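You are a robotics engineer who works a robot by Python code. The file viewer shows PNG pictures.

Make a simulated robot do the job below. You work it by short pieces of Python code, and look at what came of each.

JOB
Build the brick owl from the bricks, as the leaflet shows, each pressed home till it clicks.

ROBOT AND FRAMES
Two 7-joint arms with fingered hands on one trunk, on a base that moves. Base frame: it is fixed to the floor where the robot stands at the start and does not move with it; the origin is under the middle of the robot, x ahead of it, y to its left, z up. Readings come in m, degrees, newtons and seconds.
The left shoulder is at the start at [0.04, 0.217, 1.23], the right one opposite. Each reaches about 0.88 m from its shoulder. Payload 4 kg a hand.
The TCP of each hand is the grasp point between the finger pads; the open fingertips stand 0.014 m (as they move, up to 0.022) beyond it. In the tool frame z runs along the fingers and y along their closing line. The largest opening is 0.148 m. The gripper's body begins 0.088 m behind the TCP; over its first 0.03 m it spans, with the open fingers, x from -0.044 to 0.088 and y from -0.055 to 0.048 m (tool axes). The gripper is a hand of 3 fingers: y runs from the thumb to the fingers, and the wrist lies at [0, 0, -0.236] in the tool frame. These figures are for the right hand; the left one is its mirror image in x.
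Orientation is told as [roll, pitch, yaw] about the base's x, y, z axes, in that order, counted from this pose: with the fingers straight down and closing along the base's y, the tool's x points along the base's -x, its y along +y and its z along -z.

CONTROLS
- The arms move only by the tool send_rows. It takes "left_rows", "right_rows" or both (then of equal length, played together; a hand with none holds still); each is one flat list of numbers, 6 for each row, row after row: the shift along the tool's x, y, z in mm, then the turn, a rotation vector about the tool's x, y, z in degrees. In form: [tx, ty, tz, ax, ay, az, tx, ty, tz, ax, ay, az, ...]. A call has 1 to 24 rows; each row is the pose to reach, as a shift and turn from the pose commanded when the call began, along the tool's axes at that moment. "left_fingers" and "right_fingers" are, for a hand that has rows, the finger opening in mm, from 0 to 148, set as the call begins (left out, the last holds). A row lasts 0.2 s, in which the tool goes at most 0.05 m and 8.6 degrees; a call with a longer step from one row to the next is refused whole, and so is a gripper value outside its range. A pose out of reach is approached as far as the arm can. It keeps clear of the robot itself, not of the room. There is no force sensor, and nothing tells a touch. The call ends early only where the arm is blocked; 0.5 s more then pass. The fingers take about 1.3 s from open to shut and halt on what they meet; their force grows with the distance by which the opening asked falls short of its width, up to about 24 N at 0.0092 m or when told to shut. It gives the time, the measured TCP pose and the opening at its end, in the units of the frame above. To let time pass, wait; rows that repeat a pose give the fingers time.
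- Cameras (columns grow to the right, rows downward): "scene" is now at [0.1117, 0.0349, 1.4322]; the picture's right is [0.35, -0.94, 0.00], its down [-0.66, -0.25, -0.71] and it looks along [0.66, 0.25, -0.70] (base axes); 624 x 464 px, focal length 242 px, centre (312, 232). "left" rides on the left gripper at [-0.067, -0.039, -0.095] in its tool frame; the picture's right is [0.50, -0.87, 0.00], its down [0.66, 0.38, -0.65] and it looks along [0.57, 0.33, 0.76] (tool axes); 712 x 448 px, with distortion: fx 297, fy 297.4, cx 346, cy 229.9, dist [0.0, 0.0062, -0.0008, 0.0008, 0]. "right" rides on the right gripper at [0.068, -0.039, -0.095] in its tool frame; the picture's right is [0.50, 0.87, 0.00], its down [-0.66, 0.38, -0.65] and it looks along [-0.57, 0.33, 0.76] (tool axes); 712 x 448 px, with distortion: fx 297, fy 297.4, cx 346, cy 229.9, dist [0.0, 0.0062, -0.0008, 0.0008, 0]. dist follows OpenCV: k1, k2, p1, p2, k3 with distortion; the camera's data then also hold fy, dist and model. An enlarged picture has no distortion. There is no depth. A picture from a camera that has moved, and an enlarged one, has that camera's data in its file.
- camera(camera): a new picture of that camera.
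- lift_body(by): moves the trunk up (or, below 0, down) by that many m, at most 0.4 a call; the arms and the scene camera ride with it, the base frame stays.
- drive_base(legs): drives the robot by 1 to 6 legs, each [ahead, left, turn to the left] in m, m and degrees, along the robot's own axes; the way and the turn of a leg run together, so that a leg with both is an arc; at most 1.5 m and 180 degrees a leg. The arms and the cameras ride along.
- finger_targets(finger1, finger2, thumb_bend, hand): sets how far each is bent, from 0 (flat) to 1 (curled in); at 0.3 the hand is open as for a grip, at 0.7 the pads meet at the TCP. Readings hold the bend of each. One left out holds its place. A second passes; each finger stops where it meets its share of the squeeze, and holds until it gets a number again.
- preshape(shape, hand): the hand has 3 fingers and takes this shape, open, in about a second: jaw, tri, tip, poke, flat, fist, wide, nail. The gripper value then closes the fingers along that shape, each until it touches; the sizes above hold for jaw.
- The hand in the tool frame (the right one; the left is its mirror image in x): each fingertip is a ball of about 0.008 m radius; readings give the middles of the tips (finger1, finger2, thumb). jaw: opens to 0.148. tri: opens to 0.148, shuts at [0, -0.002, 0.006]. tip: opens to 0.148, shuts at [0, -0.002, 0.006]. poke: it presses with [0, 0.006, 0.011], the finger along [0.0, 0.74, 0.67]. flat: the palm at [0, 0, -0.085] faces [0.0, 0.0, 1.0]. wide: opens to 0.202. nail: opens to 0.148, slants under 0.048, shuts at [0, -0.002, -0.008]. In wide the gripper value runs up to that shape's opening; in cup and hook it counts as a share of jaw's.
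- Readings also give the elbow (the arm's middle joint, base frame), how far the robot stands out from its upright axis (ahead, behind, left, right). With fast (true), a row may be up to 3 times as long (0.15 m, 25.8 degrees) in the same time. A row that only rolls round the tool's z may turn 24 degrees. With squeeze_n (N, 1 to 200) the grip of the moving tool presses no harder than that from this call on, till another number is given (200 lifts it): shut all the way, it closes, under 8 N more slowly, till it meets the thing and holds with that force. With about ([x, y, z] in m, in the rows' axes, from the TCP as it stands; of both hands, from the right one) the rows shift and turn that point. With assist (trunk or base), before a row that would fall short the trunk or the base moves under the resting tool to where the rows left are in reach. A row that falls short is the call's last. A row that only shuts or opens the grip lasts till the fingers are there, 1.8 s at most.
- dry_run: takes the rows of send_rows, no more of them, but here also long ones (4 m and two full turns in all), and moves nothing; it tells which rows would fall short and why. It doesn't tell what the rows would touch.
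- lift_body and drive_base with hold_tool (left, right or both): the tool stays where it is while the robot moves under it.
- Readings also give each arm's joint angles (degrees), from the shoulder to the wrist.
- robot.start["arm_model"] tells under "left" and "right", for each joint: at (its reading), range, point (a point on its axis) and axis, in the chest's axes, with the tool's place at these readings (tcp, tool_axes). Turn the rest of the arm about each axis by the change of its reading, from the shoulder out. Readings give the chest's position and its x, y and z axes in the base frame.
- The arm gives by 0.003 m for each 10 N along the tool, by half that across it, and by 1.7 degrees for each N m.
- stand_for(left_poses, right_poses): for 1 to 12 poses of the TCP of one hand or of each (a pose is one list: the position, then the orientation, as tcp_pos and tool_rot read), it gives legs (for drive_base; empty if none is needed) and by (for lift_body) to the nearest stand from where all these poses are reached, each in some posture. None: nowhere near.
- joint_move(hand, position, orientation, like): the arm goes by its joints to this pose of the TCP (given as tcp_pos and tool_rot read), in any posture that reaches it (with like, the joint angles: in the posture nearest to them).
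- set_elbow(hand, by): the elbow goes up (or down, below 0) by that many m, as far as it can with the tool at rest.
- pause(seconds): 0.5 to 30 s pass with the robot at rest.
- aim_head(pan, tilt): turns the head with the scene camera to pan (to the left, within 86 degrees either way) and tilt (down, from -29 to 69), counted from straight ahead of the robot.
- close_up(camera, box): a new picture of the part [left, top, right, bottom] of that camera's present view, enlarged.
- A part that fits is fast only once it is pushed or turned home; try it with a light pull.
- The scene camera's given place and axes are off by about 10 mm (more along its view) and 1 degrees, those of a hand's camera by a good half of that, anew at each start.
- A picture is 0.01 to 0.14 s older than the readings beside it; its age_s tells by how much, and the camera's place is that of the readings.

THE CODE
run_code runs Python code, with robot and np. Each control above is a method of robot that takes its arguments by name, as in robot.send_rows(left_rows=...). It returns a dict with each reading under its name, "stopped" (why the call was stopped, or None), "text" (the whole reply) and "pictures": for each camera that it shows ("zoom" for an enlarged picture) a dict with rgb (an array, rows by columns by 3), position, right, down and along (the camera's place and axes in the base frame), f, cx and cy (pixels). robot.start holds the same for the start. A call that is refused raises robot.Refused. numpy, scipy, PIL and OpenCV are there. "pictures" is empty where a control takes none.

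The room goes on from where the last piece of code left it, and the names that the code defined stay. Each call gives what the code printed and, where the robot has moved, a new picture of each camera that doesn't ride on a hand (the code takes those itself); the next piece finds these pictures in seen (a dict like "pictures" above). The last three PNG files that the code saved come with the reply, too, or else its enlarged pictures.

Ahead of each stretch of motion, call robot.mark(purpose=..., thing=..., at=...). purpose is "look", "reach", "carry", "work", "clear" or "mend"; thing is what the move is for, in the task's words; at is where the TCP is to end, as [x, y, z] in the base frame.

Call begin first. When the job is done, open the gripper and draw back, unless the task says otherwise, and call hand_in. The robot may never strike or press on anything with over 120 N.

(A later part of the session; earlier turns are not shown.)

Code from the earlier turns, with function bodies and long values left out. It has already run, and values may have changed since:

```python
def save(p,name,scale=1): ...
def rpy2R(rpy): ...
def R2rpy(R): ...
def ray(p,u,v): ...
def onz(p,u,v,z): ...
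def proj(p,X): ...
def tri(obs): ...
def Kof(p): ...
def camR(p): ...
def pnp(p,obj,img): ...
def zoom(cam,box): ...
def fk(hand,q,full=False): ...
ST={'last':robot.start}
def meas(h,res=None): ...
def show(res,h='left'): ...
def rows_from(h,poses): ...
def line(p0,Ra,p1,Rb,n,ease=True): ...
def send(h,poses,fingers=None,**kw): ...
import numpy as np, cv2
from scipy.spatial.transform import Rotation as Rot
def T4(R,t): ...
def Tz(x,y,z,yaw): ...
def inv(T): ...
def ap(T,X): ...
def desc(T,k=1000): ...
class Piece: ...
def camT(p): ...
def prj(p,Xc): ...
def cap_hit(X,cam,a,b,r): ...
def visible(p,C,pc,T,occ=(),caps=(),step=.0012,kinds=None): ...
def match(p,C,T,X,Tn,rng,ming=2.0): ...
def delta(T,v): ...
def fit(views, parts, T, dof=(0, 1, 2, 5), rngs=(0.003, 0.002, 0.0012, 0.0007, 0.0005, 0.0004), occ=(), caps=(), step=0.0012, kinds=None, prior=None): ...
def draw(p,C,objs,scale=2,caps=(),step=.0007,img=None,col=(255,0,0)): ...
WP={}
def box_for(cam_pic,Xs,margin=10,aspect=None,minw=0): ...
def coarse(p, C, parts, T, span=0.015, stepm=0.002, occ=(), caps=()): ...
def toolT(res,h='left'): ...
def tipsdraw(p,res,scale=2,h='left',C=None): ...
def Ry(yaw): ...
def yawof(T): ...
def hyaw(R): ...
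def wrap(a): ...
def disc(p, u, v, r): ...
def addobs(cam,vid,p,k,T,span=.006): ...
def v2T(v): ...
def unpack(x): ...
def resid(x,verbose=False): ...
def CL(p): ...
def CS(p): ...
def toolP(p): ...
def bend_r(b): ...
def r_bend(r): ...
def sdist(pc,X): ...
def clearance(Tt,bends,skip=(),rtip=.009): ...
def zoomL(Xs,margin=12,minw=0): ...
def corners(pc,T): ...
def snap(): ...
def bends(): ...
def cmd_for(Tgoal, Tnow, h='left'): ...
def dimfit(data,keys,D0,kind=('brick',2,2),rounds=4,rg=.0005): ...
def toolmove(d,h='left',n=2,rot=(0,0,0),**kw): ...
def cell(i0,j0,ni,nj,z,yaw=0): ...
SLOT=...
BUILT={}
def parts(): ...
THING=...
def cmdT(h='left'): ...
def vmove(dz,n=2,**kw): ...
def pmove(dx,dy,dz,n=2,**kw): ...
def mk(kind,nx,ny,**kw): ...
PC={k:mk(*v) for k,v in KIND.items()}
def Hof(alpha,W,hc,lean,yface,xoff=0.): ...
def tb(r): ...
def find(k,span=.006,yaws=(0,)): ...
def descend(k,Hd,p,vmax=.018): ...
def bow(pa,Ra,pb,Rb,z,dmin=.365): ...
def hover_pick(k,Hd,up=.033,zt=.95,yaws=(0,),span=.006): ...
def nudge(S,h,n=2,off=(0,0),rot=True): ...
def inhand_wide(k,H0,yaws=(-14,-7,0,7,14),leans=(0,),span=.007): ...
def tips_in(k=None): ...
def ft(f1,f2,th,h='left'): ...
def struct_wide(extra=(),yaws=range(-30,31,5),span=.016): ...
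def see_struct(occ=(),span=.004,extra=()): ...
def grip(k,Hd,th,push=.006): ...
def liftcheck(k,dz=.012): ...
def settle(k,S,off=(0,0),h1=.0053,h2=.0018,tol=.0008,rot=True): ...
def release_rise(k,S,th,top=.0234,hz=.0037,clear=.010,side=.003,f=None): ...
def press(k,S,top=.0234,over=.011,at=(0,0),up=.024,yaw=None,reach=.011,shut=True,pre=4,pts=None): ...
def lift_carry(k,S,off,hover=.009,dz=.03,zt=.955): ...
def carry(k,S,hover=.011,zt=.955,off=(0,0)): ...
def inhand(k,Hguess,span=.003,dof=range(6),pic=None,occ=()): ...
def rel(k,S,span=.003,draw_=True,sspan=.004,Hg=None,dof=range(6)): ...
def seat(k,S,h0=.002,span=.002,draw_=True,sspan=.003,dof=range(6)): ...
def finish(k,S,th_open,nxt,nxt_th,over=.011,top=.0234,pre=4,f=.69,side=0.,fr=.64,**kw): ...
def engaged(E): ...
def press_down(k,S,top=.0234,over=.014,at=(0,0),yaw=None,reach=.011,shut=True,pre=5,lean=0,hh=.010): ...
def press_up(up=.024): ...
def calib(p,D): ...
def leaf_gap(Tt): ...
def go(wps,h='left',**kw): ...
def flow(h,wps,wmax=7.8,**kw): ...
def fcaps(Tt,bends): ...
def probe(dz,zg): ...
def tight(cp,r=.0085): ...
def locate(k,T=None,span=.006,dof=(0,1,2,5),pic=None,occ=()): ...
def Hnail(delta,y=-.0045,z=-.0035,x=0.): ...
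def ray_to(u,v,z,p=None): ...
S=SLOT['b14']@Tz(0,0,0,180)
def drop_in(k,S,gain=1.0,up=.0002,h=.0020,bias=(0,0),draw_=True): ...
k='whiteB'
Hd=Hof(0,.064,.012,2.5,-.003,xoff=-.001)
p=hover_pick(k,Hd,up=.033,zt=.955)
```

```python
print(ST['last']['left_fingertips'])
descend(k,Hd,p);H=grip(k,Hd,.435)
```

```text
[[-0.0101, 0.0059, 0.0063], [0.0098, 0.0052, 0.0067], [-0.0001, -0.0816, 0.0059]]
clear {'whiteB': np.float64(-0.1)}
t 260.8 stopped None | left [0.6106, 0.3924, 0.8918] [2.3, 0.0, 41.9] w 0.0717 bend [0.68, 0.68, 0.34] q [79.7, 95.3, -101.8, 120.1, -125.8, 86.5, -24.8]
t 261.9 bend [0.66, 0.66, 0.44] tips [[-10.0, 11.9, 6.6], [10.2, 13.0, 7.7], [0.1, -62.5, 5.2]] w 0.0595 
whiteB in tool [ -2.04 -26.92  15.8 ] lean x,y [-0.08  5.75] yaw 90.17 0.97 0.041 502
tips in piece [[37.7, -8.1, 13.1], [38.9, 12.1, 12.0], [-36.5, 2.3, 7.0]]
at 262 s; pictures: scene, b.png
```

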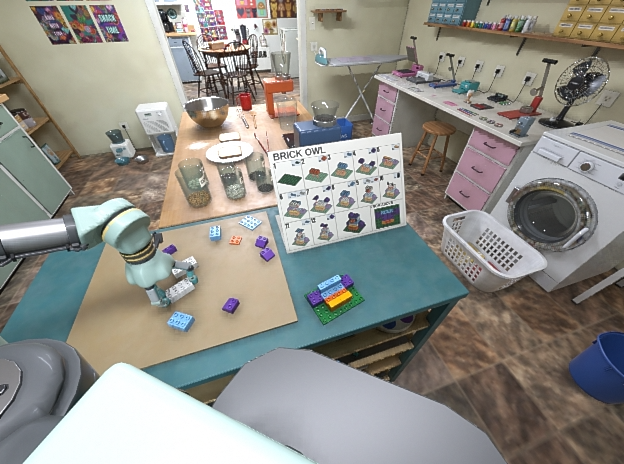

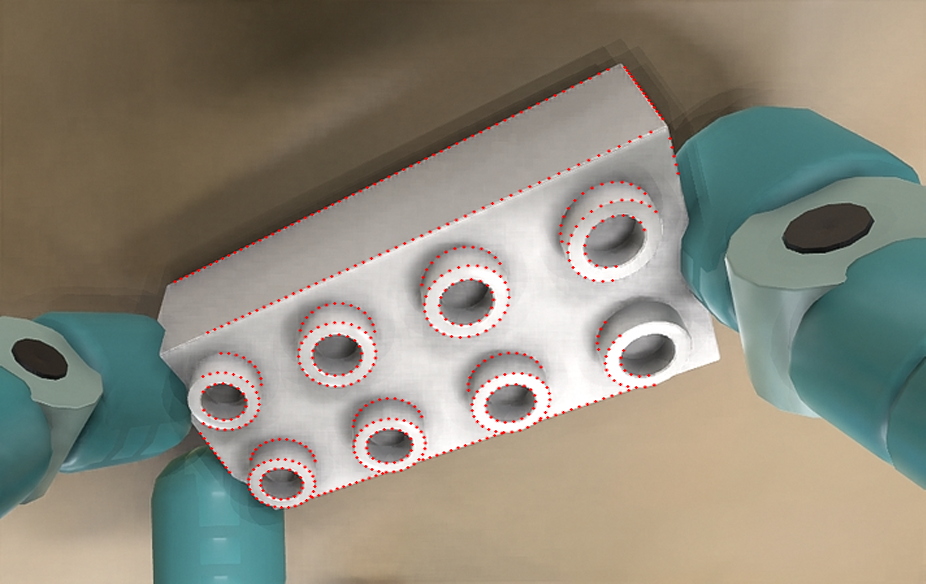

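```python
S=SLOT['w1']@Tz(0,0,0,180)
E=lift_carry(k,S,off=(0,-.005),hover=.0125,dz=.03)
```

```text
cmd z 919.4 t 262.9 stopped None | left [0.6113, 0.3928, 0.9202] [2.3, 0.0, 41.9] w 0.0595 bend [0.67, 0.67, 0.41] q [81.1, 96.9, -97.2, 121.6, -125.6, 93.2, -28.4]
[[-0.0103, 0.0081, 0.0065], [0.01, 0.0068, 0.0071], [-0.0002, -0.066, 0.0053]]
whiteB in tool [ -2.31 -30.22  16.44] lean x,y [0.56 4.05] yaw 89.84 0.95 0.044 518
tips in piece [[37.5, -8.0, 12.5], [36.2, 12.3, 12.1], [-36.5, 1.9, 8.6]]
t 266.7 stopped None | left [0.5882, -0.0085, 0.9181] [3.9, 0.3, 30.7] w 0.0593 bend [0.67, 0.67, 0.41] q [81.9, 31.6, -94.4, 116.9, -130.9, 106.4, 14.7]
elbow [0.6509, 0.2509, 1.1833]
whiteB in tool [ -2.35 -30.24  16.16] lean x,y [0.05 4.14] yaw 89.84 0.87 0.048 522
  plate xyz [609.04 -30.27 869.53] rpy [ -0.05  -0.31 -59.52] 0.76 | piece vs slot xyz [ 0.16  6.48 10.95] rpy [ 0.24 -0.07  0.15] | cmd-tool [1.  1.3 1.4]
tips in piece [[36.4, -6.9, 12.9], [36.3, 12.4, 11.7], [-36.5, 2.0, 8.3]]
at 267 s; pictures: scene, a.png, b.png
```

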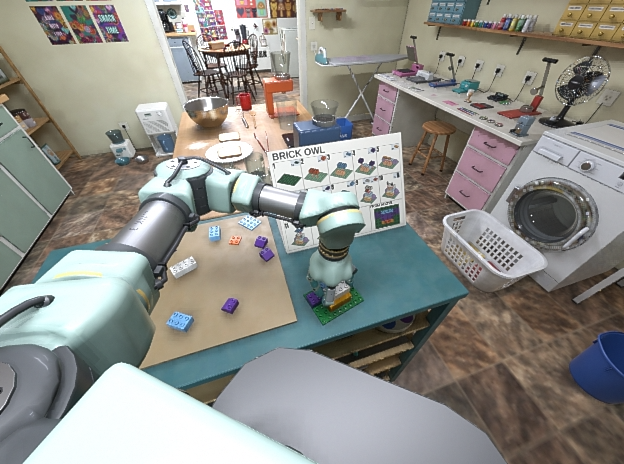

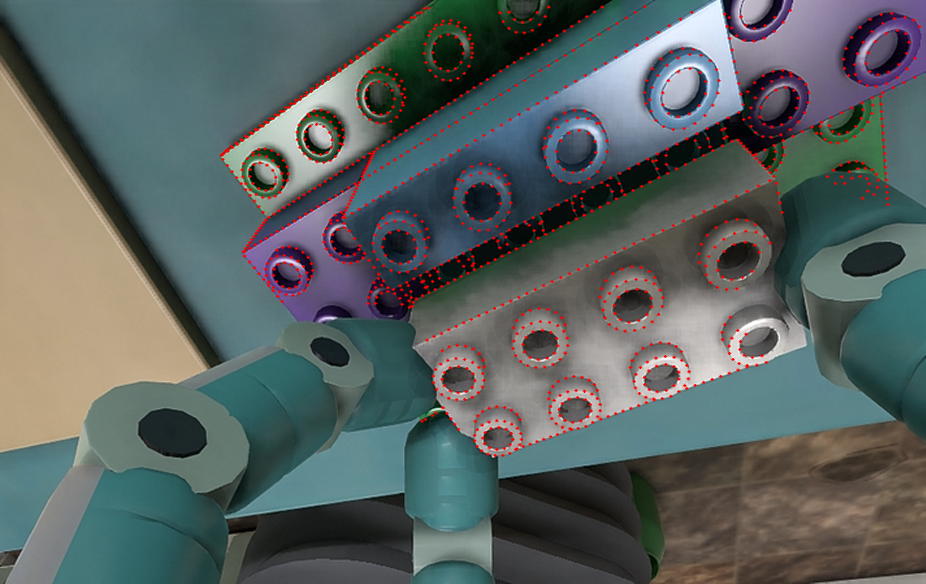

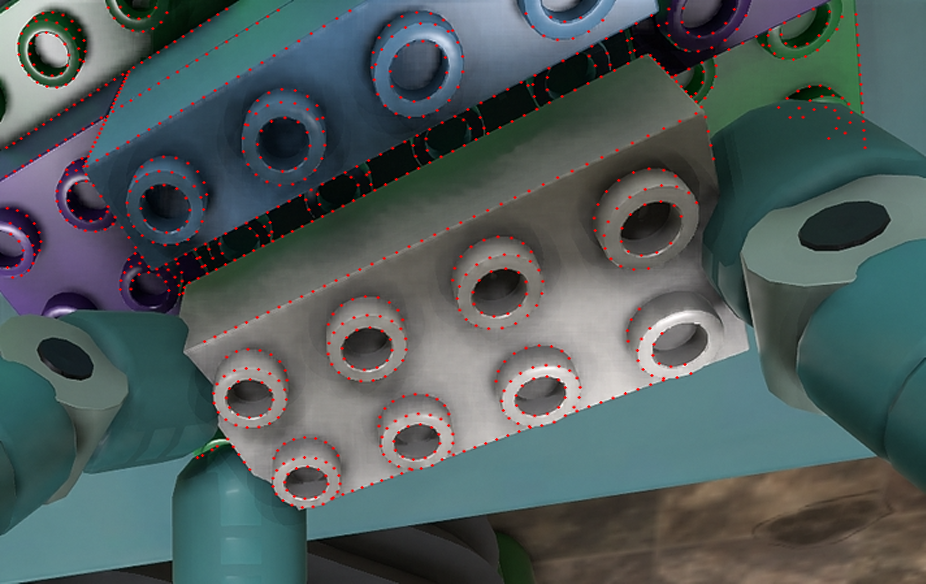

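```python
nudge(S,.0088,n=3,off=(0,.0002),rot=False);E=rel(k,S,span=.001,sspan=.003,draw_=False)
if np.abs(E[:2,3]).max()<.0008 and abs(yawof(E))<.6:
    E=drop_in(k,S,bias=(0,.0002),up=0)
```

```text
t 267.7 stopped None | left [0.5927, -0.0047, 0.9188] [3.9, 0.4, 30.8] w 0.0593 bend [0.67, 0.67, 0.41] q [82.0, 32.4, -94.5, 116.3, -130.6, 106.0, 13.4]
whiteB in tool [ -2.29 -30.24  16.2 ] lean x,y [0.09 4.13] yaw 89.78 0.87 0.054 464
  plate xyz [610.07 -29.81 869.44] rpy [ -0.02  -0.24 -59.45] 0.77 | piece vs slot xyz [ 0.47 -0.35 10.39] rpy [ 0.27 -0.09 -0.07] | cmd-tool [-0.   0.4 -0.2]
t 268.7 stopped None | left [0.594, -0.0041, 0.9109] [3.8, 0.3, 30.6] w 0.0593 bend [0.68, 0.68, 0.41] q [81.3, 32.3, -94.9, 115.8, -131.3, 105.4, 13.5]
whiteB in tool [ -2.69 -30.23  15.84] lean x,y [1.95 4.18] yaw 89.97 0.9 0.054 449
  plate xyz [610.59 -29.99 868.19] rpy [  0.06  -0.29 -59.23] 0.73 | piece vs slot xyz [-0.24 -0.33  4.58] rpy [-1.66  0.01  0.01] | cmd-tool [-0.3  0.9 -1.1]
engaged False
at 269 s; pictures: scene, a.png, b.png
```

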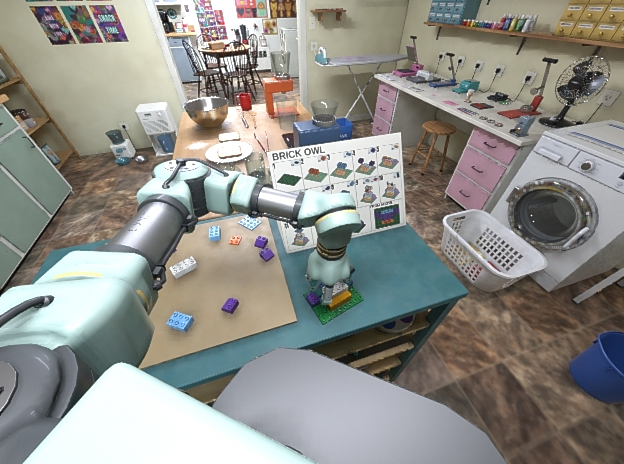

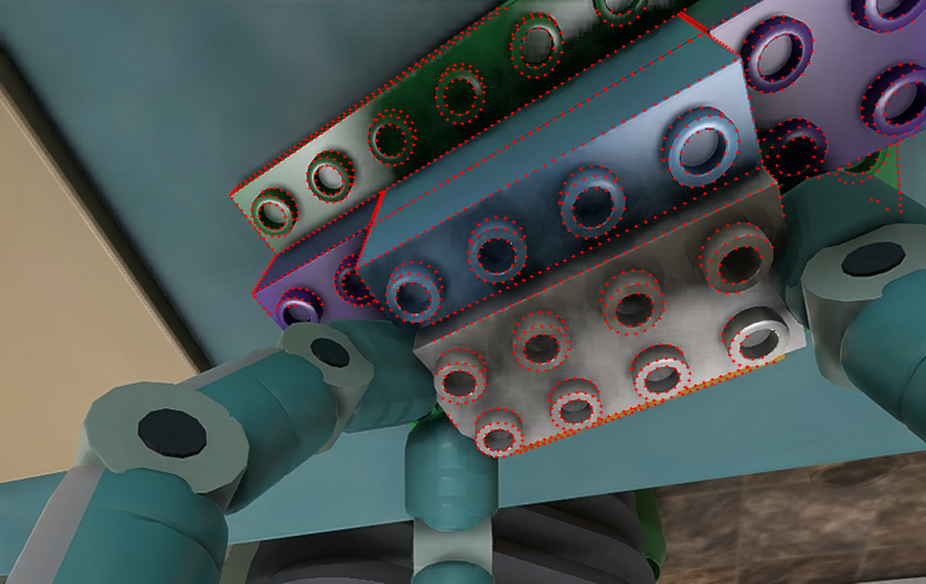

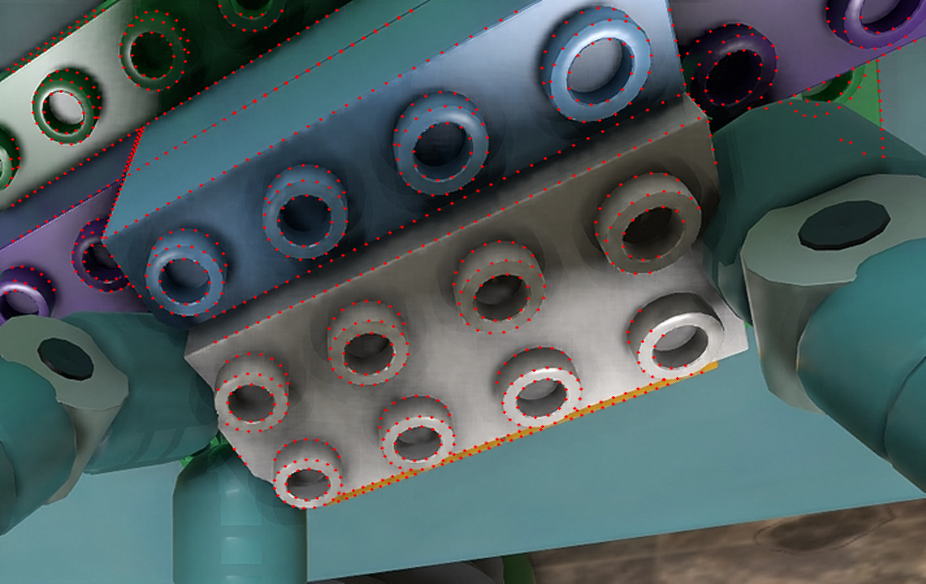

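```python
pmove(-.0001,-.0004,-.0018,n=2);E=rel(k,S,span=.001,sspan=.002);print(engaged(E));tips_in()
```

```text
cmd z 906.9 t 269.4 stopped None | left [0.5939, -0.0038, 0.9105] [3.7, 0.3, 30.7] w 0.0593 bend [0.68, 0.68, 0.41] q [81.2, 32.5, -94.9, 116.0, -131.4, 105.2, 13.6]
whiteB in tool [ -2.31 -30.38  15.77] lean x,y [0.05 4.17] yaw 89.99 0.93 0.052 452
  plate xyz [610.54 -30.37 869.93] rpy [  0.03  -0.26 -59.27] 0.74 | piece vs slot xyz [-0.01  0.07  3.52] rpy [ 0.27  0.21 -0.01] | cmd-tool [-0.5  0.8 -3.5]
True
tips in piece [[36.6, -7.0, 12.6], [36.7, 12.7, 12.6], [-36.3, 2.1, 7.9]]
at 269 s; pictures: scene, a.png, b.png
```

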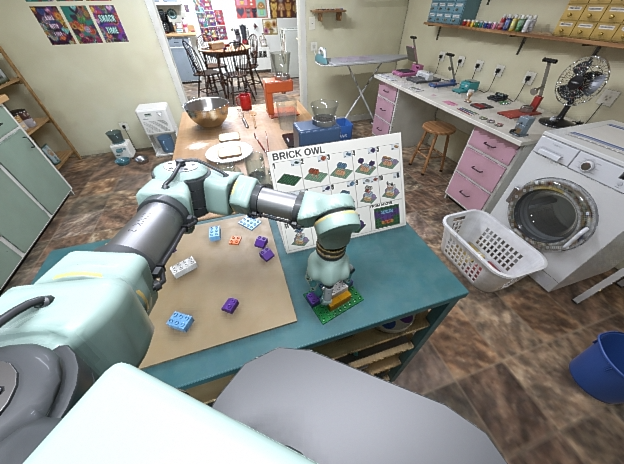

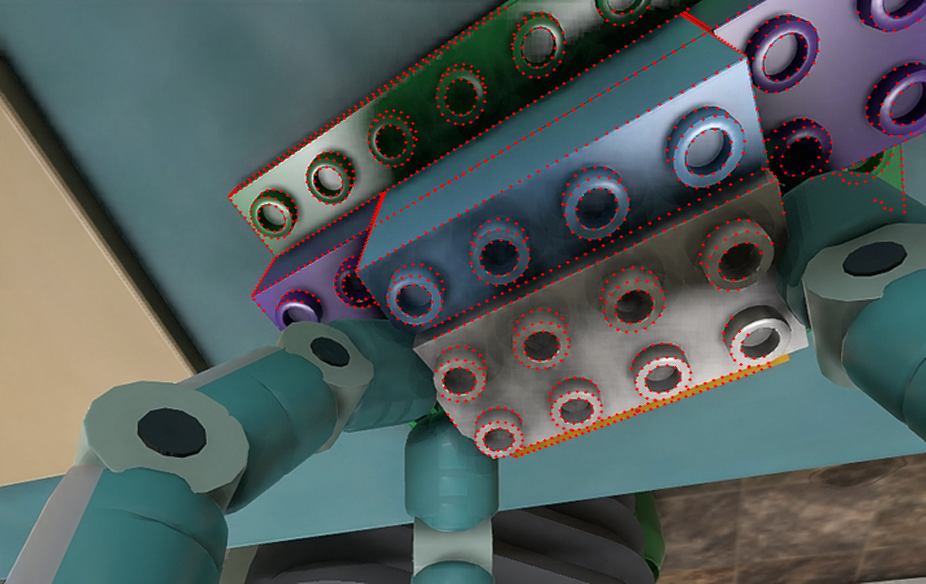

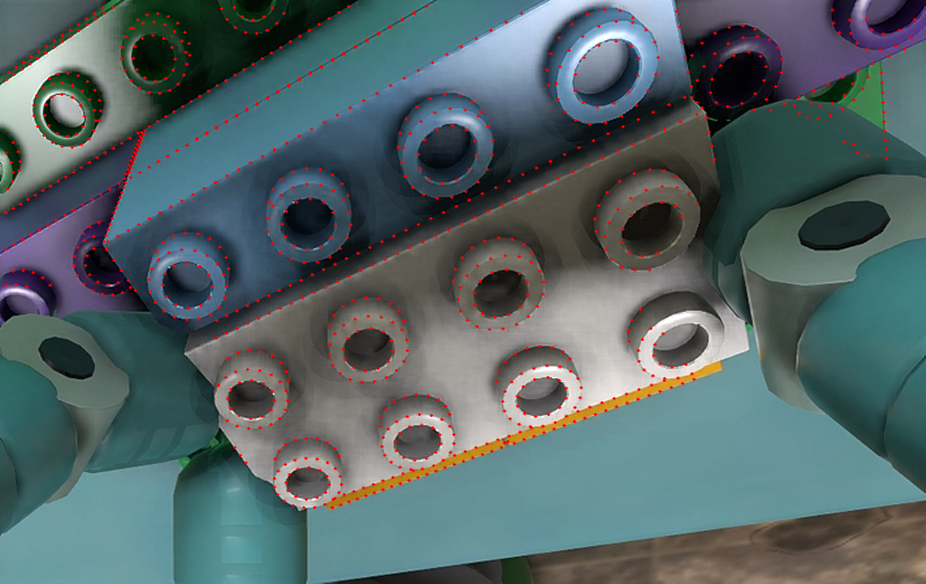

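```python
release_rise(k,S,.355,top=.0234,side=0.,f=.65,clear=.012)
E=seat(k,S,.0035)
```

```text
t 270.6 bend [0.65, 0.65, 0.37] tips [[-14.9, 8.6, 5.7], [14.9, 8.7, 6.1], [0.1, -76.5, 6.0]] w 0.0719 
t 272.0 stopped None | left [0.5944, -0.0045, 0.9404] [3.9, 0.3, 30.9] w 0.0715 bend [0.65, 0.65, 0.37] q [84.5, 32.7, -93.5, 117.3, -128.6, 107.7, 13.1]
  plate xyz [610.75 -30.27 869.59] rpy [ -0.06  -0.13 -59.31] 0.8 | whiteB vs slot xyz [-0.01  0.05  3.4 ] rpy [ 0.13 -0.04  0.01] 0.91 548 | tcp vs slot [30.2  3.4 50.2] | cmd-tool [ 0.7  0.4 -0.3]
at 272 s; pictures: scene, a.png, b.png
```

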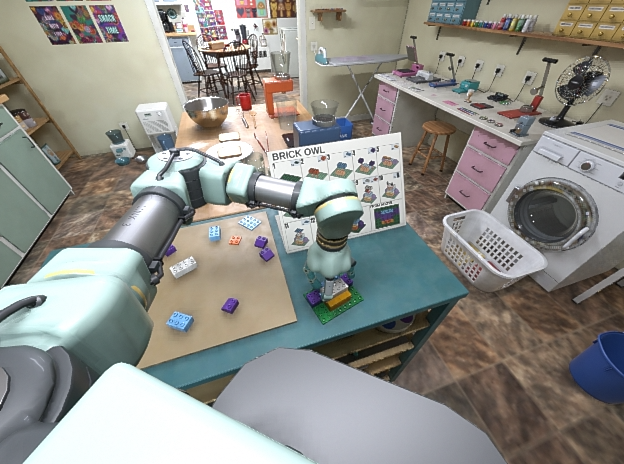

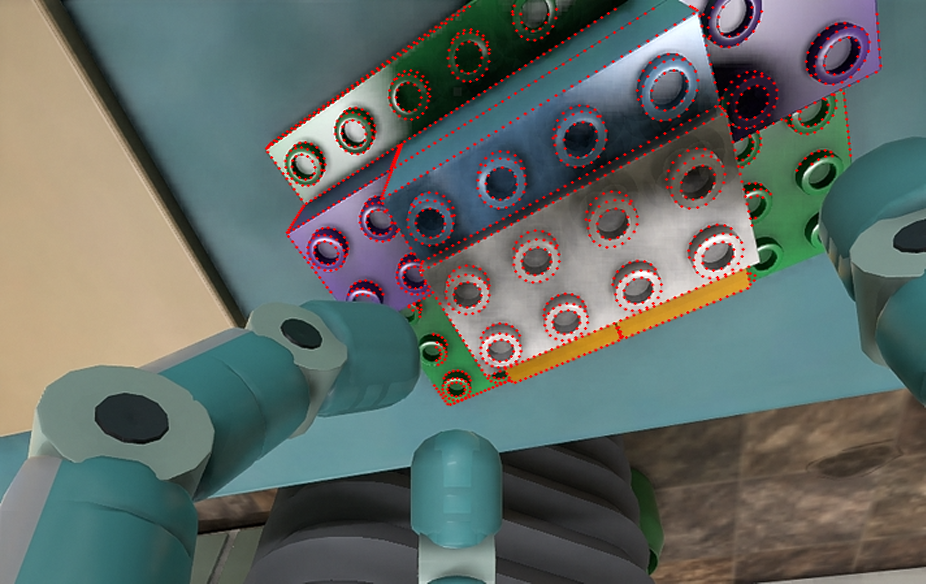

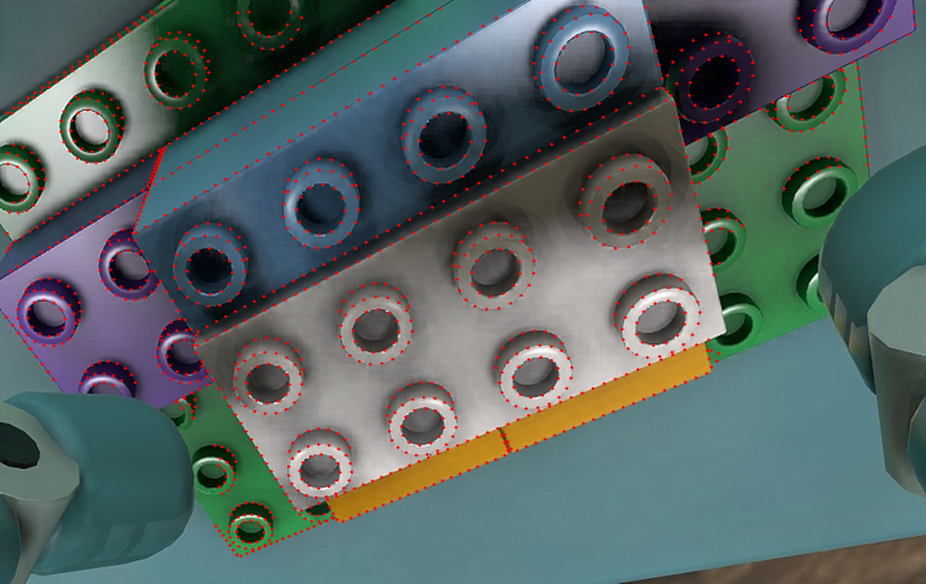

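```python
def do_press(k,S,nxt,nxt_ft,top=.0234,over=.014,at=(0,0),reach=.010,pre=4,yaw=None,up=.026,shutv=(.72,.72,.71)):
    ft(*shutv)
    press_down(k,S,top=top,over=over,at=at,reach=reach,shut=False,pre=pre,hh=.009,yaw=yaw)
    press_up(up)
    if nxt:
        robot.mark(purpose='reach',thing=THING[nxt],at=[float(x) for x in WP[nxt][:3,3]+[0,0,.018]]);ft(*nxt_ft)
    E=seat(k,S,0.,span=.001);rv=Rot.from_matrix(E[:3,:3]).as_rotvec(degrees=True)
    if abs(E[2,3])<.0007 and np.abs(rv).max()<1.0: BUILT[k]=S.copy();print('SEATED',k)
    else: print('CHECK SEAT',k)
    return E
E=do_press(k,S,'slopeA',(.69,.69,.49),over=.016,at=(.002,0),yaw=yawof(ST['TP'])+90)
```

```text
t 273.2 bend [0.71, 0.71, 0.69] tips [[-7.0, 3.7, 5.0], [7.2, 3.2, 5.3], [-0.5, -11.8, 7.2]] w 0.0013 
t 275.6 stopped None | left [0.6128, -0.0316, 0.9203] [-0.6, -0.4, 30.8] w 0.0001 bend [0.72, 0.7, 0.69] q [82.0, 30.6, -93.6, 112.4, -132.3, 103.1, 13.0]
[[-0.0056, 0.0033, 0.0034], [0.0059, 0.0049, 0.0058], [-0.0001, -0.0075, 0.005]]
t 277.0 stopped None | left [0.6131, -0.0314, 0.9483] [0.0, -0.1, 30.9] w 0.0001 bend [0.71, 0.7, 0.7] q [85.3, 30.8, -92.4, 113.7, -129.3, 105.7, 12.4]
t 278.0 bend [0.69, 0.69, 0.53] tips [[-9.4, 5.0, 6.1], [8.3, 5.3, 6.0], [-0.6, -41.0, 5.7]] w 0.0314 
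  plate xyz [610.81 -28.62 869.95] rpy [  0.06  -0.17 -58.78] 0.84 | whiteB vs slot xyz [ 0.03  0.43 -0.43] rpy [0.45 0.15 0.14] 0.9 356 | tcp vs slot [-3.8 -1.3 59.5] | cmd-tool [-1.3 -0.4 -1. ]
SEATED whiteB
at 278 s; pictures: scene, a.png, b.png
```

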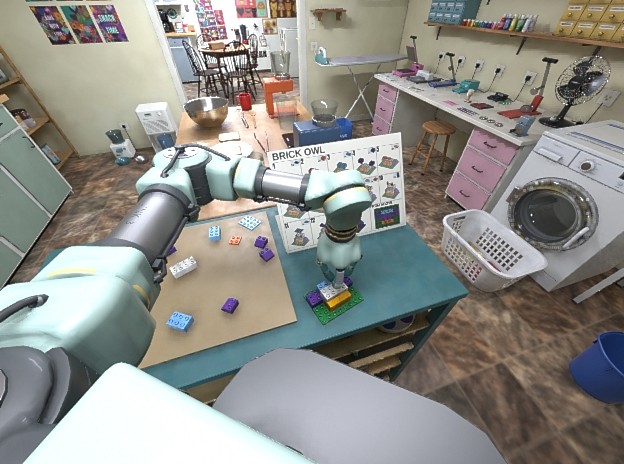

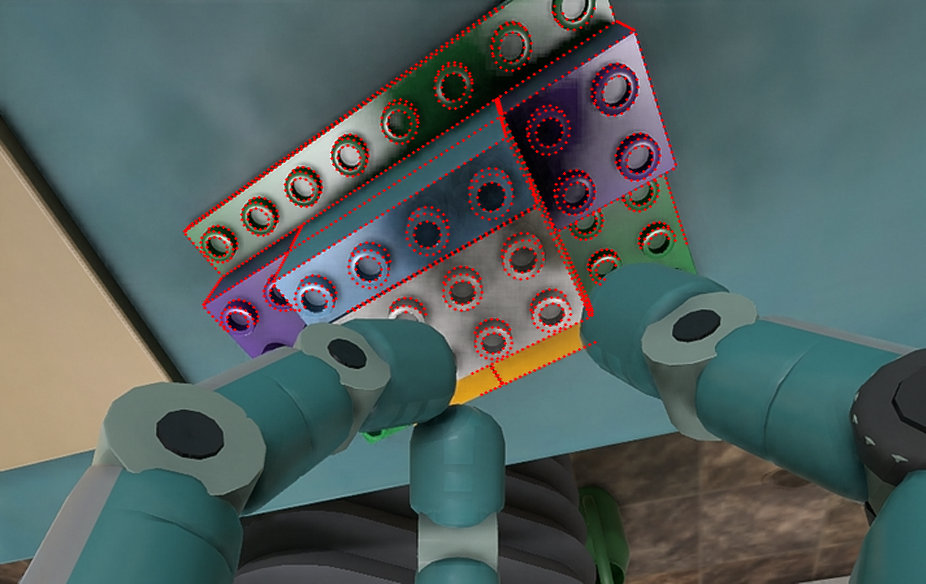

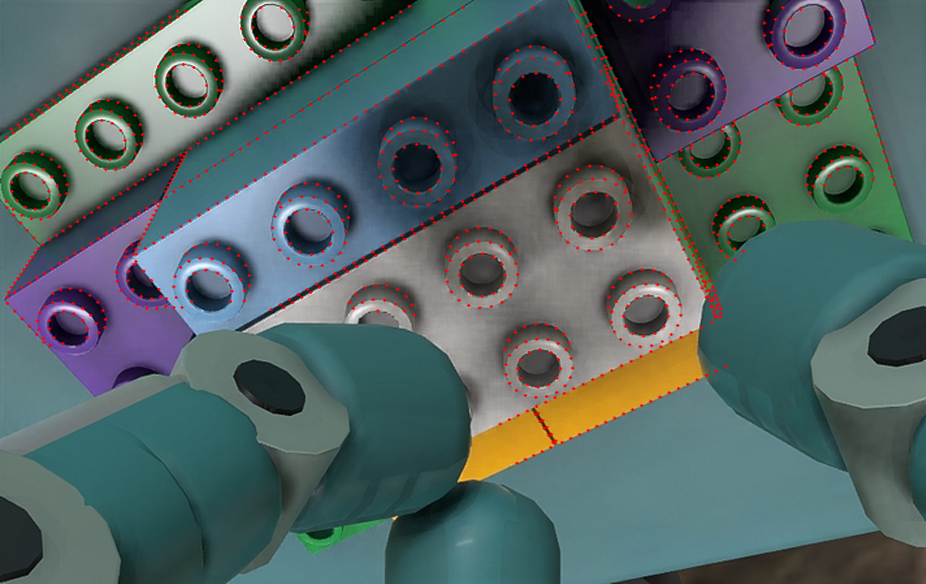

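```python
k='slopeA';print({a:(v if np.size(v)<20 else np.shape(v)) for a,v in vars(PC[k]).items() if not isinstance(v,list) or len(v)<8})
Hd=Hof(90,.032,.010,4.,-.003,xoff=-.004)
p=hover_pick(k,Hd,up=.033,zt=.96)
```

```text
{'kind': 'slope', 'nx': 2, 'ny': 2, 'D': {'P': 0.016, 'H': 0.0192, 'PH': 0.0064, 'SR': 0.00462, 'SI': 0.00296, 'SH': 0.00422, 'gap': 0.00026, 'lip': 0.0034, 'BH': 0.0064, 'RR': 0.00775}, 'h': 0.0192, 'a': 0.01574, 'b': 0.01574, 'studs': [(-0.008, -0.008), (-0.008, 0.008)], 'cyl': [(-0.008, -0.008, 0.00462, 0.0192, 0.023419999999999996), (-0.008, 0.008, 0.00462, 0.0192, 0.023419999999999996)], 'planes': (7, 4), 'circ': (6, 5)}
hand yaw 52.5 {'slopeA': np.float64(-1.6)}
t 282.3 stopped None | left [0.7579, 0.4743, 0.9212] [4.0, 0.1, 52.5] w 0.0371 bend [0.69, 0.69, 0.49] q [84.0, 81.2, -96.6, 77.0, -118.9, 97.3, -49.2]
elbow [0.4999, 0.5194, 1.2208]
slopeA xyz [775.87 463.17 872.44] rpy [ 0.    0.   52.69] 0.75 0.091 292 moved [ 0.5 -1.7  0.6] cmd-tool [-0.7  0.8 -1.2]
at 282 s; pictures: scene, a.png
```

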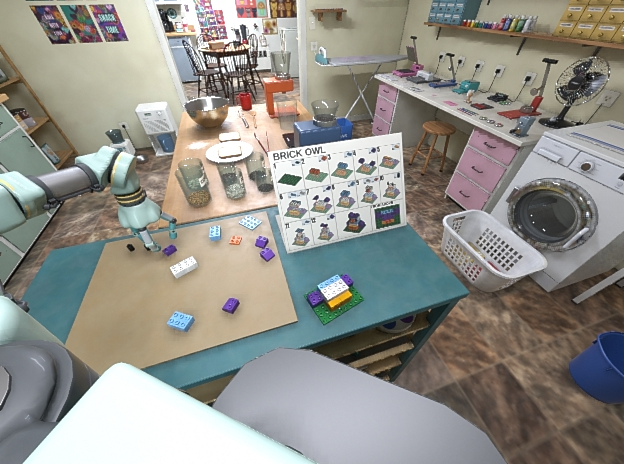

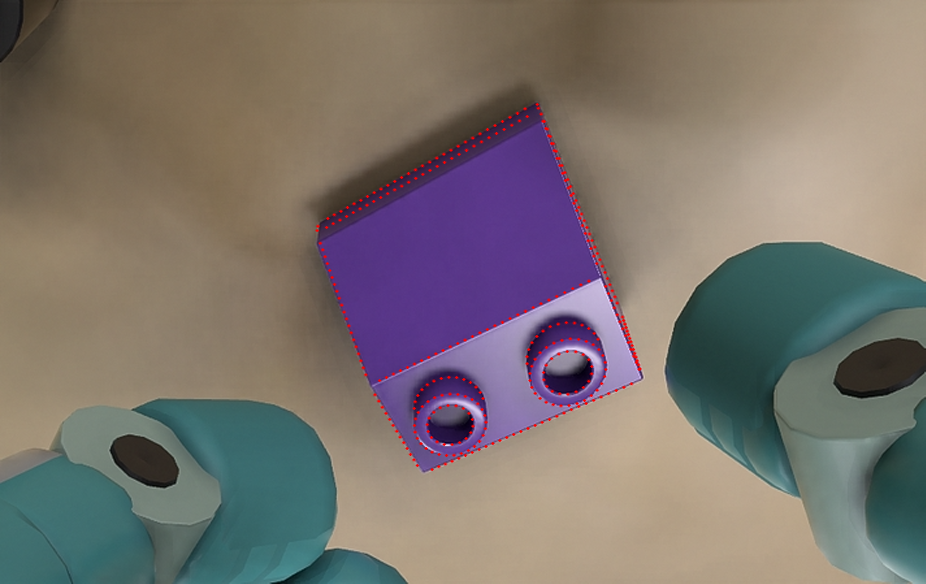

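```python
cls=type(PC[k])
D0=dict(PC[k].D);old=PC[k]
for lip in (.0034,.005,.0058,.0064,.007):
    PC[k]=cls('slope',2,2,dict(D0,lip=lip))
    T,inf,_=locate(k,WP[k],span=0,pic=p,dof=range(6));print(lip,desc(T),inf['inl'],inf['med'],inf['n'])
PC[k]=old
```

```text
0.0034 xyz [775.78 463.04 872.23] rpy [ 0.19 -0.02 52.31] 0.76 0.088 293
0.005 xyz [775.5  463.18 871.98] rpy [ 0.8  -0.27 52.04] 0.76 0.085 292
0.0058 xyz [775.52 463.16 872.08] rpy [ 1.1  -0.1  51.51] 0.76 0.101 296
0.0064 xyz [775.42 463.05 871.84] rpy [ 1.07 -0.1  51.54] 0.82 0.089 292
0.007 xyz [775.51 463.13 872.01] rpy [ 1.04 -0.14 51.68] 0.88 0.087 294
at 282 s; pictures: none, as the robot has not moved
```

```python
for lip in (.007,.0075,.008,.0085,.009,.0096):
    PC[k]=cls('slope',2,2,dict(D0,lip=lip))
    T,inf,_=locate(k,WP[k],span=0,pic=p,dof=(0,1,2,5));print(lip,desc(T),inf['inl'],inf['med'],inf['n'])
PC[k]=cls('slope',2,2,dict(D0,lip=.0075));T,inf,_=locate(k,WP[k],span=0,pic=p)
save(draw(p,CL(p),[(PC[k],T)],step=.002,scale=1.5),'a.png');save(p['rgb'],'b.png')
```

```text
0.007 xyz [775.68 462.97 872.01] rpy [ 0.   0.  52.5] 0.89 0.062 293
0.0075 xyz [775.8  463.02 872.17] rpy [ 0.    0.   52.42] 0.87 0.077 293
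0.008 xyz [775.82 463.01 872.19] rpy [ 0.   0.  52.3] 0.8 0.084 293
0.0085 xyz [775.78 462.96 872.1 ] rpy [ 0.    0.   52.21] 0.79 0.084 293
0.009 xyz [775.77 462.95 872.07] rpy [ 0.    0.   52.22] 0.77 0.092 293
0.0096 xyz [775.72 462.96 872.01] rpy [ 0.    0.   52.37] 0.78 0.081 295
at 282 s; pictures: a.png, b.png
```

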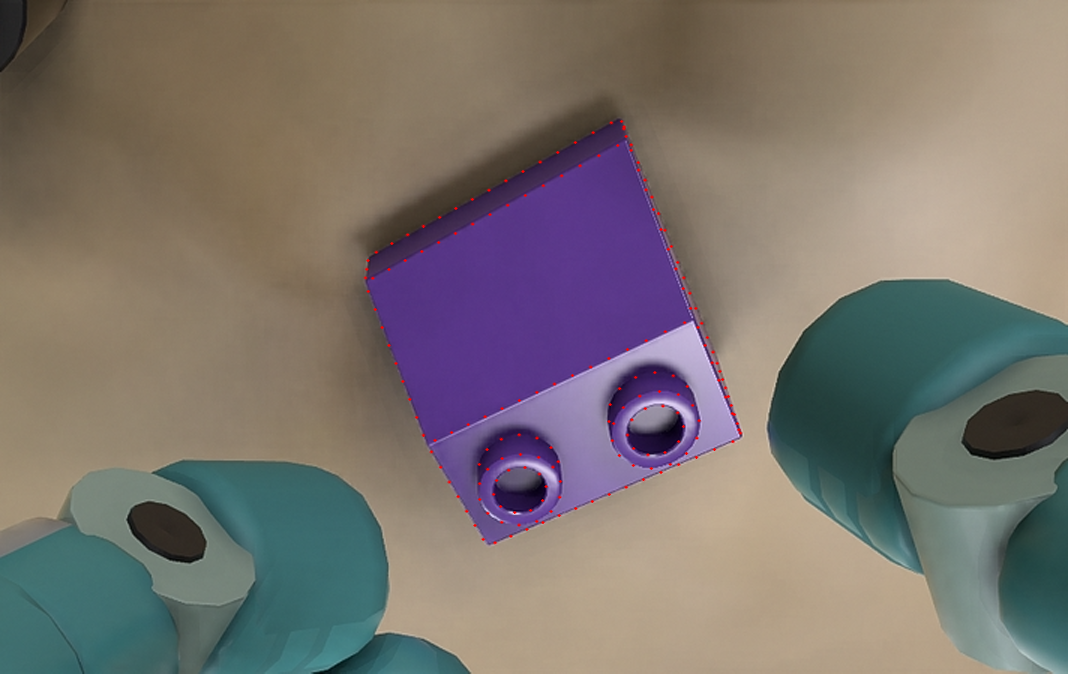

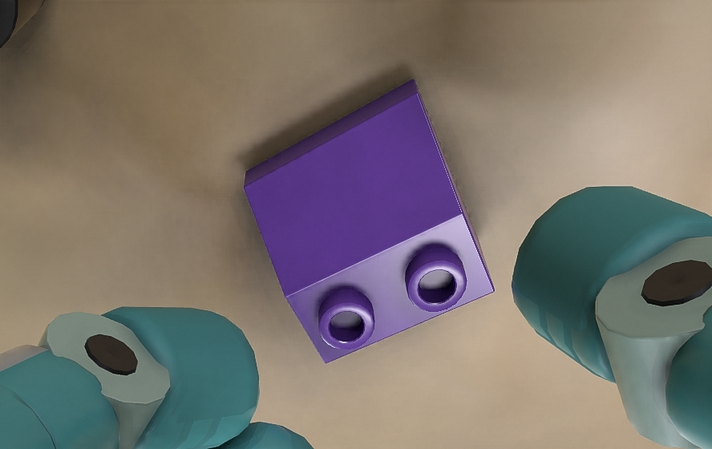

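```python
for q in ('slopeA','slopeB','slopeC','slopeD'): PC[q]=cls('slope',2,2,dict(D0,lip=.0071))
T,inf,_=locate(k,WP[k],span=0,pic=p);WP[k]=T;print(desc(T),inf['inl'])
Hd=Hof(90,.032,.0105,4.,-.003,xoff=-.0035)
descend(k,Hd,p);H=grip(k,Hd,.593)
```

```text
xyz [775.7  462.98 872.03] rpy [ 0.    0.   52.51] 0.89
clear {'slopeA': np.float64(1.4)}
t 283.5 stopped None | left [0.7587, 0.4729, 0.8897] [4.0, 0.1, 52.5] w 0.0371 bend [0.69, 0.69, 0.49] q [79.0, 79.8, -96.9, 75.4, -115.4, 90.5, -46.6]
t 284.5 bend [0.68, 0.67, 0.59] tips [[-9.0, 9.2, 6.1], [7.7, 8.5, 6.8], [-0.6, -33.0, 7.8]] w 0.0274 
slopeA in tool [ -4.94 -12.31  16.6 ] lean x,y [0.97 2.9 ] yaw -0.55 0.98 0.033 203
tips in piece [[4.0, 21.0, 11.5], [-12.7, 20.2, 11.1], [-4.0, -21.2, 7.8]]
at 285 s; pictures: scene, b.png
```

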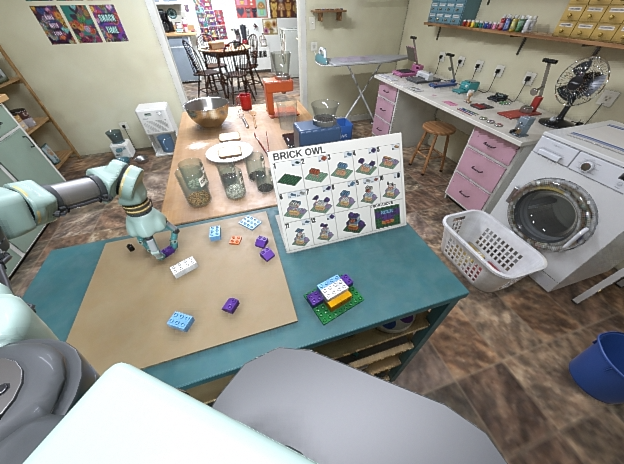

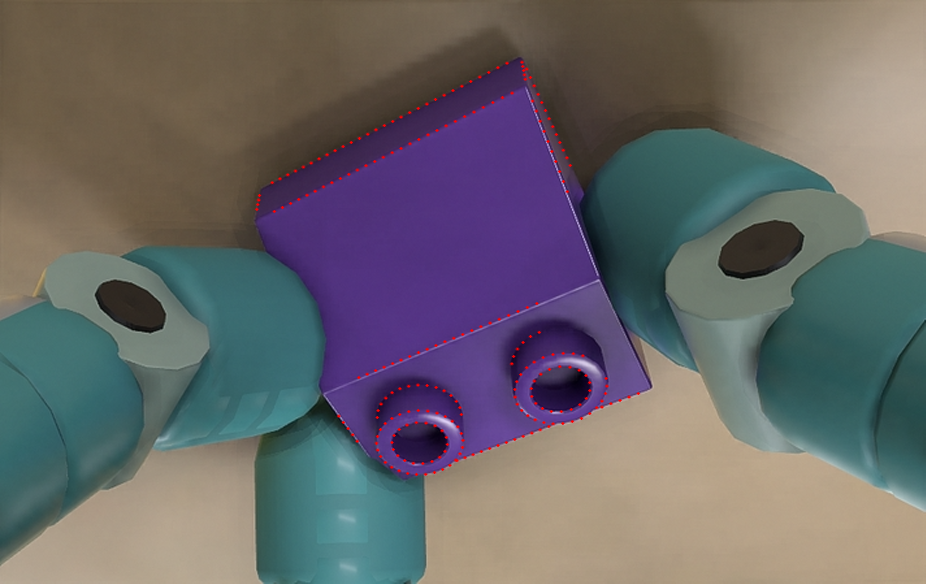

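```python
S=SLOT['wingR']
E=lift_carry(k,S,off=(.006,0),hover=.010,dz=.03,zt=.962)
```

```text
cmd z 917.6 t 285.5 stopped None | left [0.7575, 0.472, 0.9197] [3.7, 0.0, 52.6] w 0.0277 bend [0.68, 0.68, 0.59] q [82.9, 81.2, -95.8, 77.5, -118.9, 96.7, -48.4]
[[-0.009, 0.0092, 0.0047], [0.0077, 0.0085, 0.0068], [-0.0006, -0.033, 0.0078]]
slopeA in tool [ -5.61 -12.28  16.16] lean x,y [3.08 2.19] yaw -1.16 0.96 0.031 204
tips in piece [[3.6, 21.1, 12.1], [-13.2, 20.1, 10.8], [-4.1, -21.1, 7.8]]
t 290.6 stopped None | left [0.6576, -0.0576, 0.9157] [2.2, 3.2, -57.3] w 0.0276 bend [0.68, 0.68, 0.59] q [88.5, 23.8, -102.4, 97.9, -122.8, 97.4, -80.6]
elbow [0.6572, 0.2004, 1.2169]
slopeA in tool [ -5.93 -12.12  16.  ] lean x,y [3.59 1.27] yaw -1.57 0.92 0.041 204
  plate xyz [609.91 -31.32 869.44] rpy [ -0.05   0.07 -58.82] 0.9 | piece vs slot xyz [ 4.94 -0.61 10.15] rpy [ 1.08 -0.49 -0.23] | cmd-tool [ 1.8  2.  -0.4]
tips in piece [[3.2, 21.2, 11.6], [-13.6, 20.0, 10.5], [-4.2, -21.2, 8.1]]
at 291 s; pictures: scene, a.png, b.png
```

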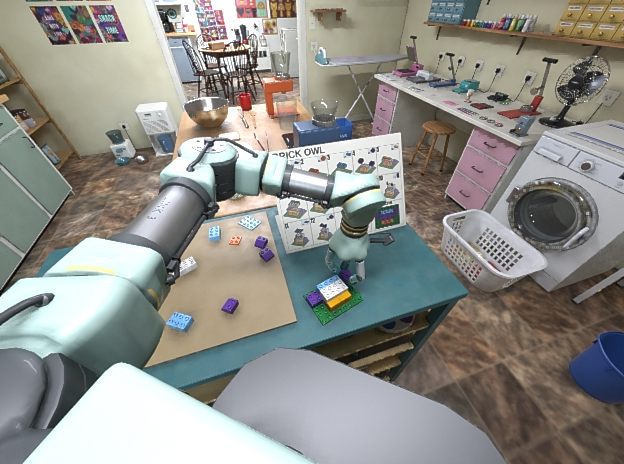

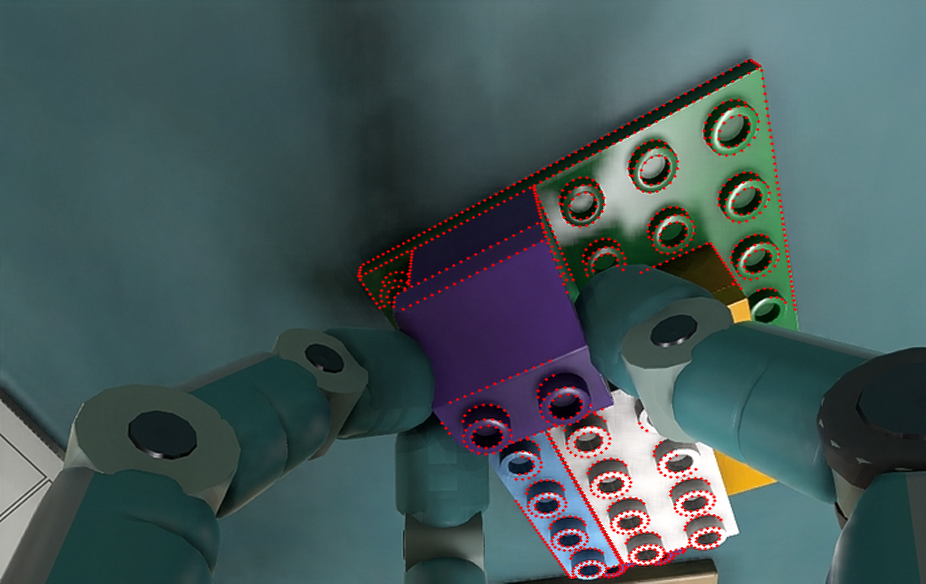

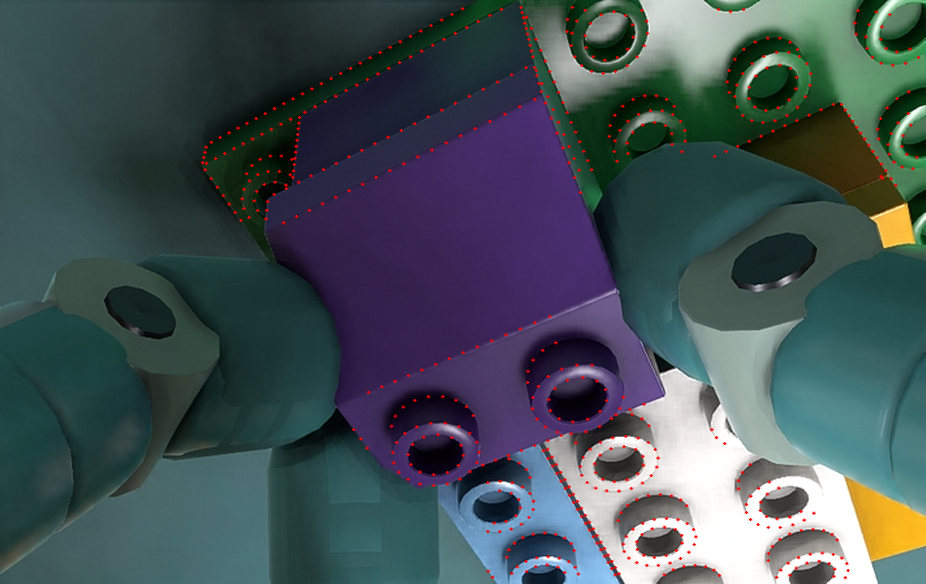

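```python
def approach(k,S,h=.0053,off=(0,0),bias=(0,0),n=3,tol=.0013,rot=True):
    nudge(S,h,n=n,off=off,rot=rot);E=rel(k,S,span=.001,sspan=.003,draw_=False)
    if np.abs(E[:2,3]).max()<tol and (abs(yawof(E))<.9 or PC[k].kind=='round') and E[2,3]<h+.0017:
        E=drop_in(k,S,bias=bias)
    else: rel(k,S,span=.001,sspan=.002)
    tips_in();return E
E=approach(k,S,off=(.0003,0))
```

```text
t 291.8 stopped None | left [0.6576, -0.0517, 0.9112] [1.1, 3.5, -57.4] w 0.0276 bend [0.68, 0.68, 0.59] q [87.7, 24.7, -102.2, 97.6, -122.2, 96.7, -81.5]
slopeA in tool [ -5.94 -12.26  15.96] lean x,y [3.53 1.67] yaw -1.27 0.94 0.038 204
  plate xyz [609.02 -31.28 868.84] rpy [ -0.23   0.06 -58.75] 0.87 | piece vs slot xyz [1.21 1.5  4.81] rpy [-0.33 -0.03 -0.03] | cmd-tool [0.7 1.7 0.8]
slopeA in tool [ -5.95 -12.26  15.95] lean x,y [3.56 1.66] yaw -1.28 0.95 0.041 204
  plate xyz [609.02 -31.28 868.84] rpy [ -0.22   0.06 -58.76] 0.88 | piece vs slot xyz [1.23 1.5  4.82] rpy [-0.32 -0.07 -0.05] | cmd-tool [0.7 1.7 0.8]
tips in piece [[3.3, 21.2, 11.7], [-13.5, 20.2, 10.6], [-4.4, -21.1, 7.9]]
at 292 s; pictures: scene, a.png, b.png
```

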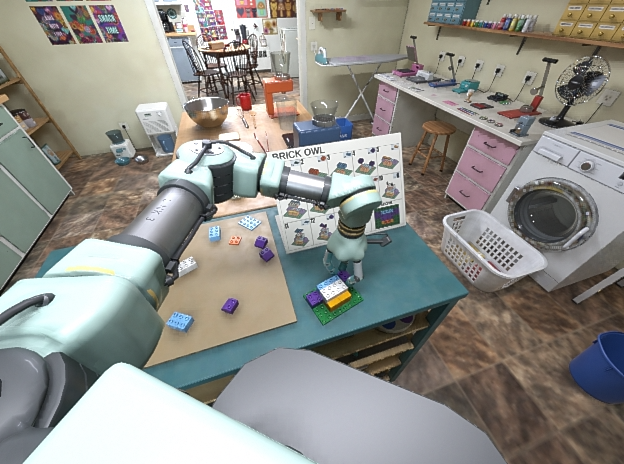

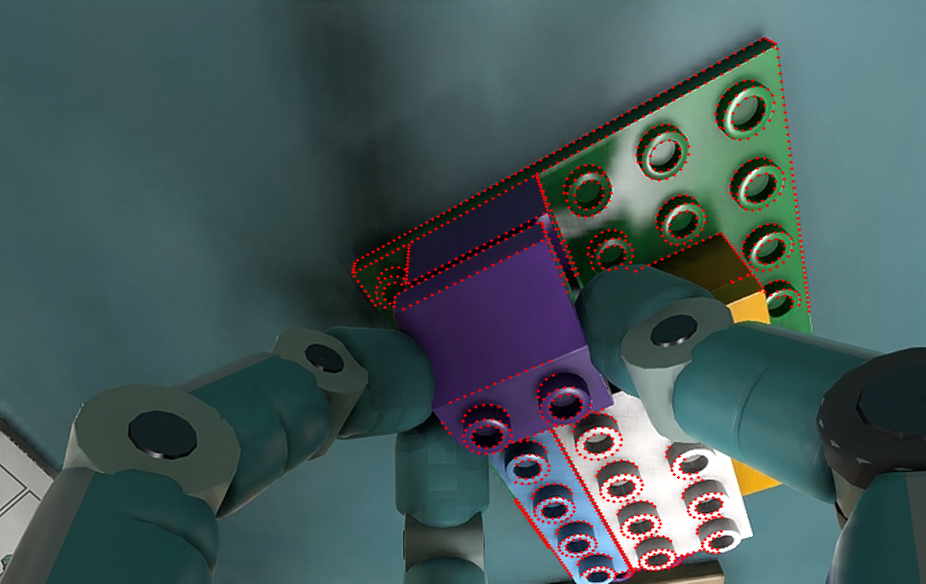

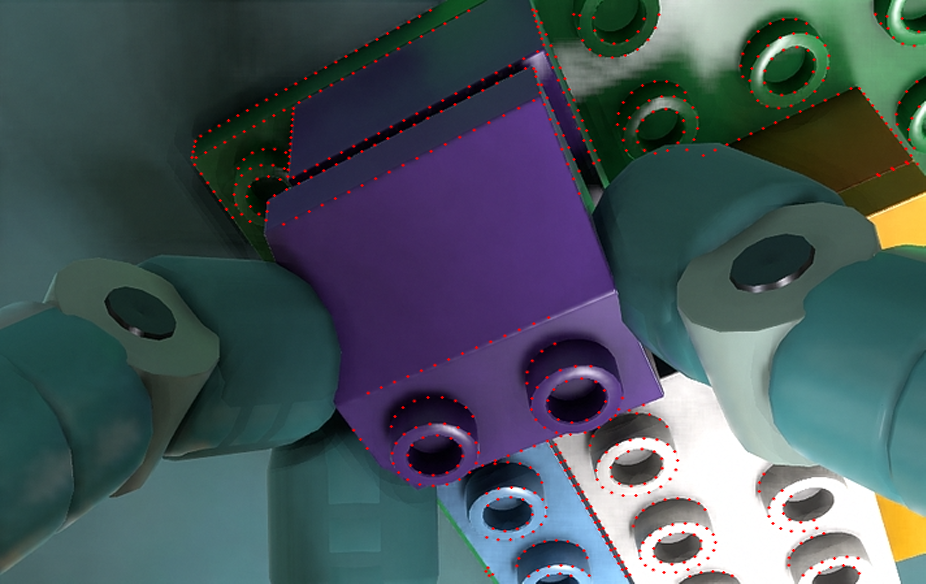

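```python
E=drop_in(k,S,up=.0004);tips_in()
```

```text
t 293.0 stopped None | left [0.6566, -0.0514, 0.9096] [1.2, 3.4, -57.5] w 0.0279 bend [0.69, 0.68, 0.56] q [87.6, 24.9, -102.3, 98.1, -122.4, 96.5, -81.1]
slopeA in tool [ -4.59 -14.43  15.85] lean x,y [1.08 3.08] yaw 1.19 0.96 0.051 219
  plate xyz [606.23 -28.04 869.56] rpy [ -0.29  -0.04 -58.47] 0.86 | piece vs slot xyz [ 1.72 -0.26  3.97] rpy [-1.62  2.4   2.2 ] | cmd-tool [ 0.1 -0.2 -1.8]
engaged False
tips in piece [[3.2, 20.4, 9.5], [-14.6, 19.4, 11.3], [-4.7, -22.1, 9.2]]
at 293 s; pictures: scene, a.png, b.png
```

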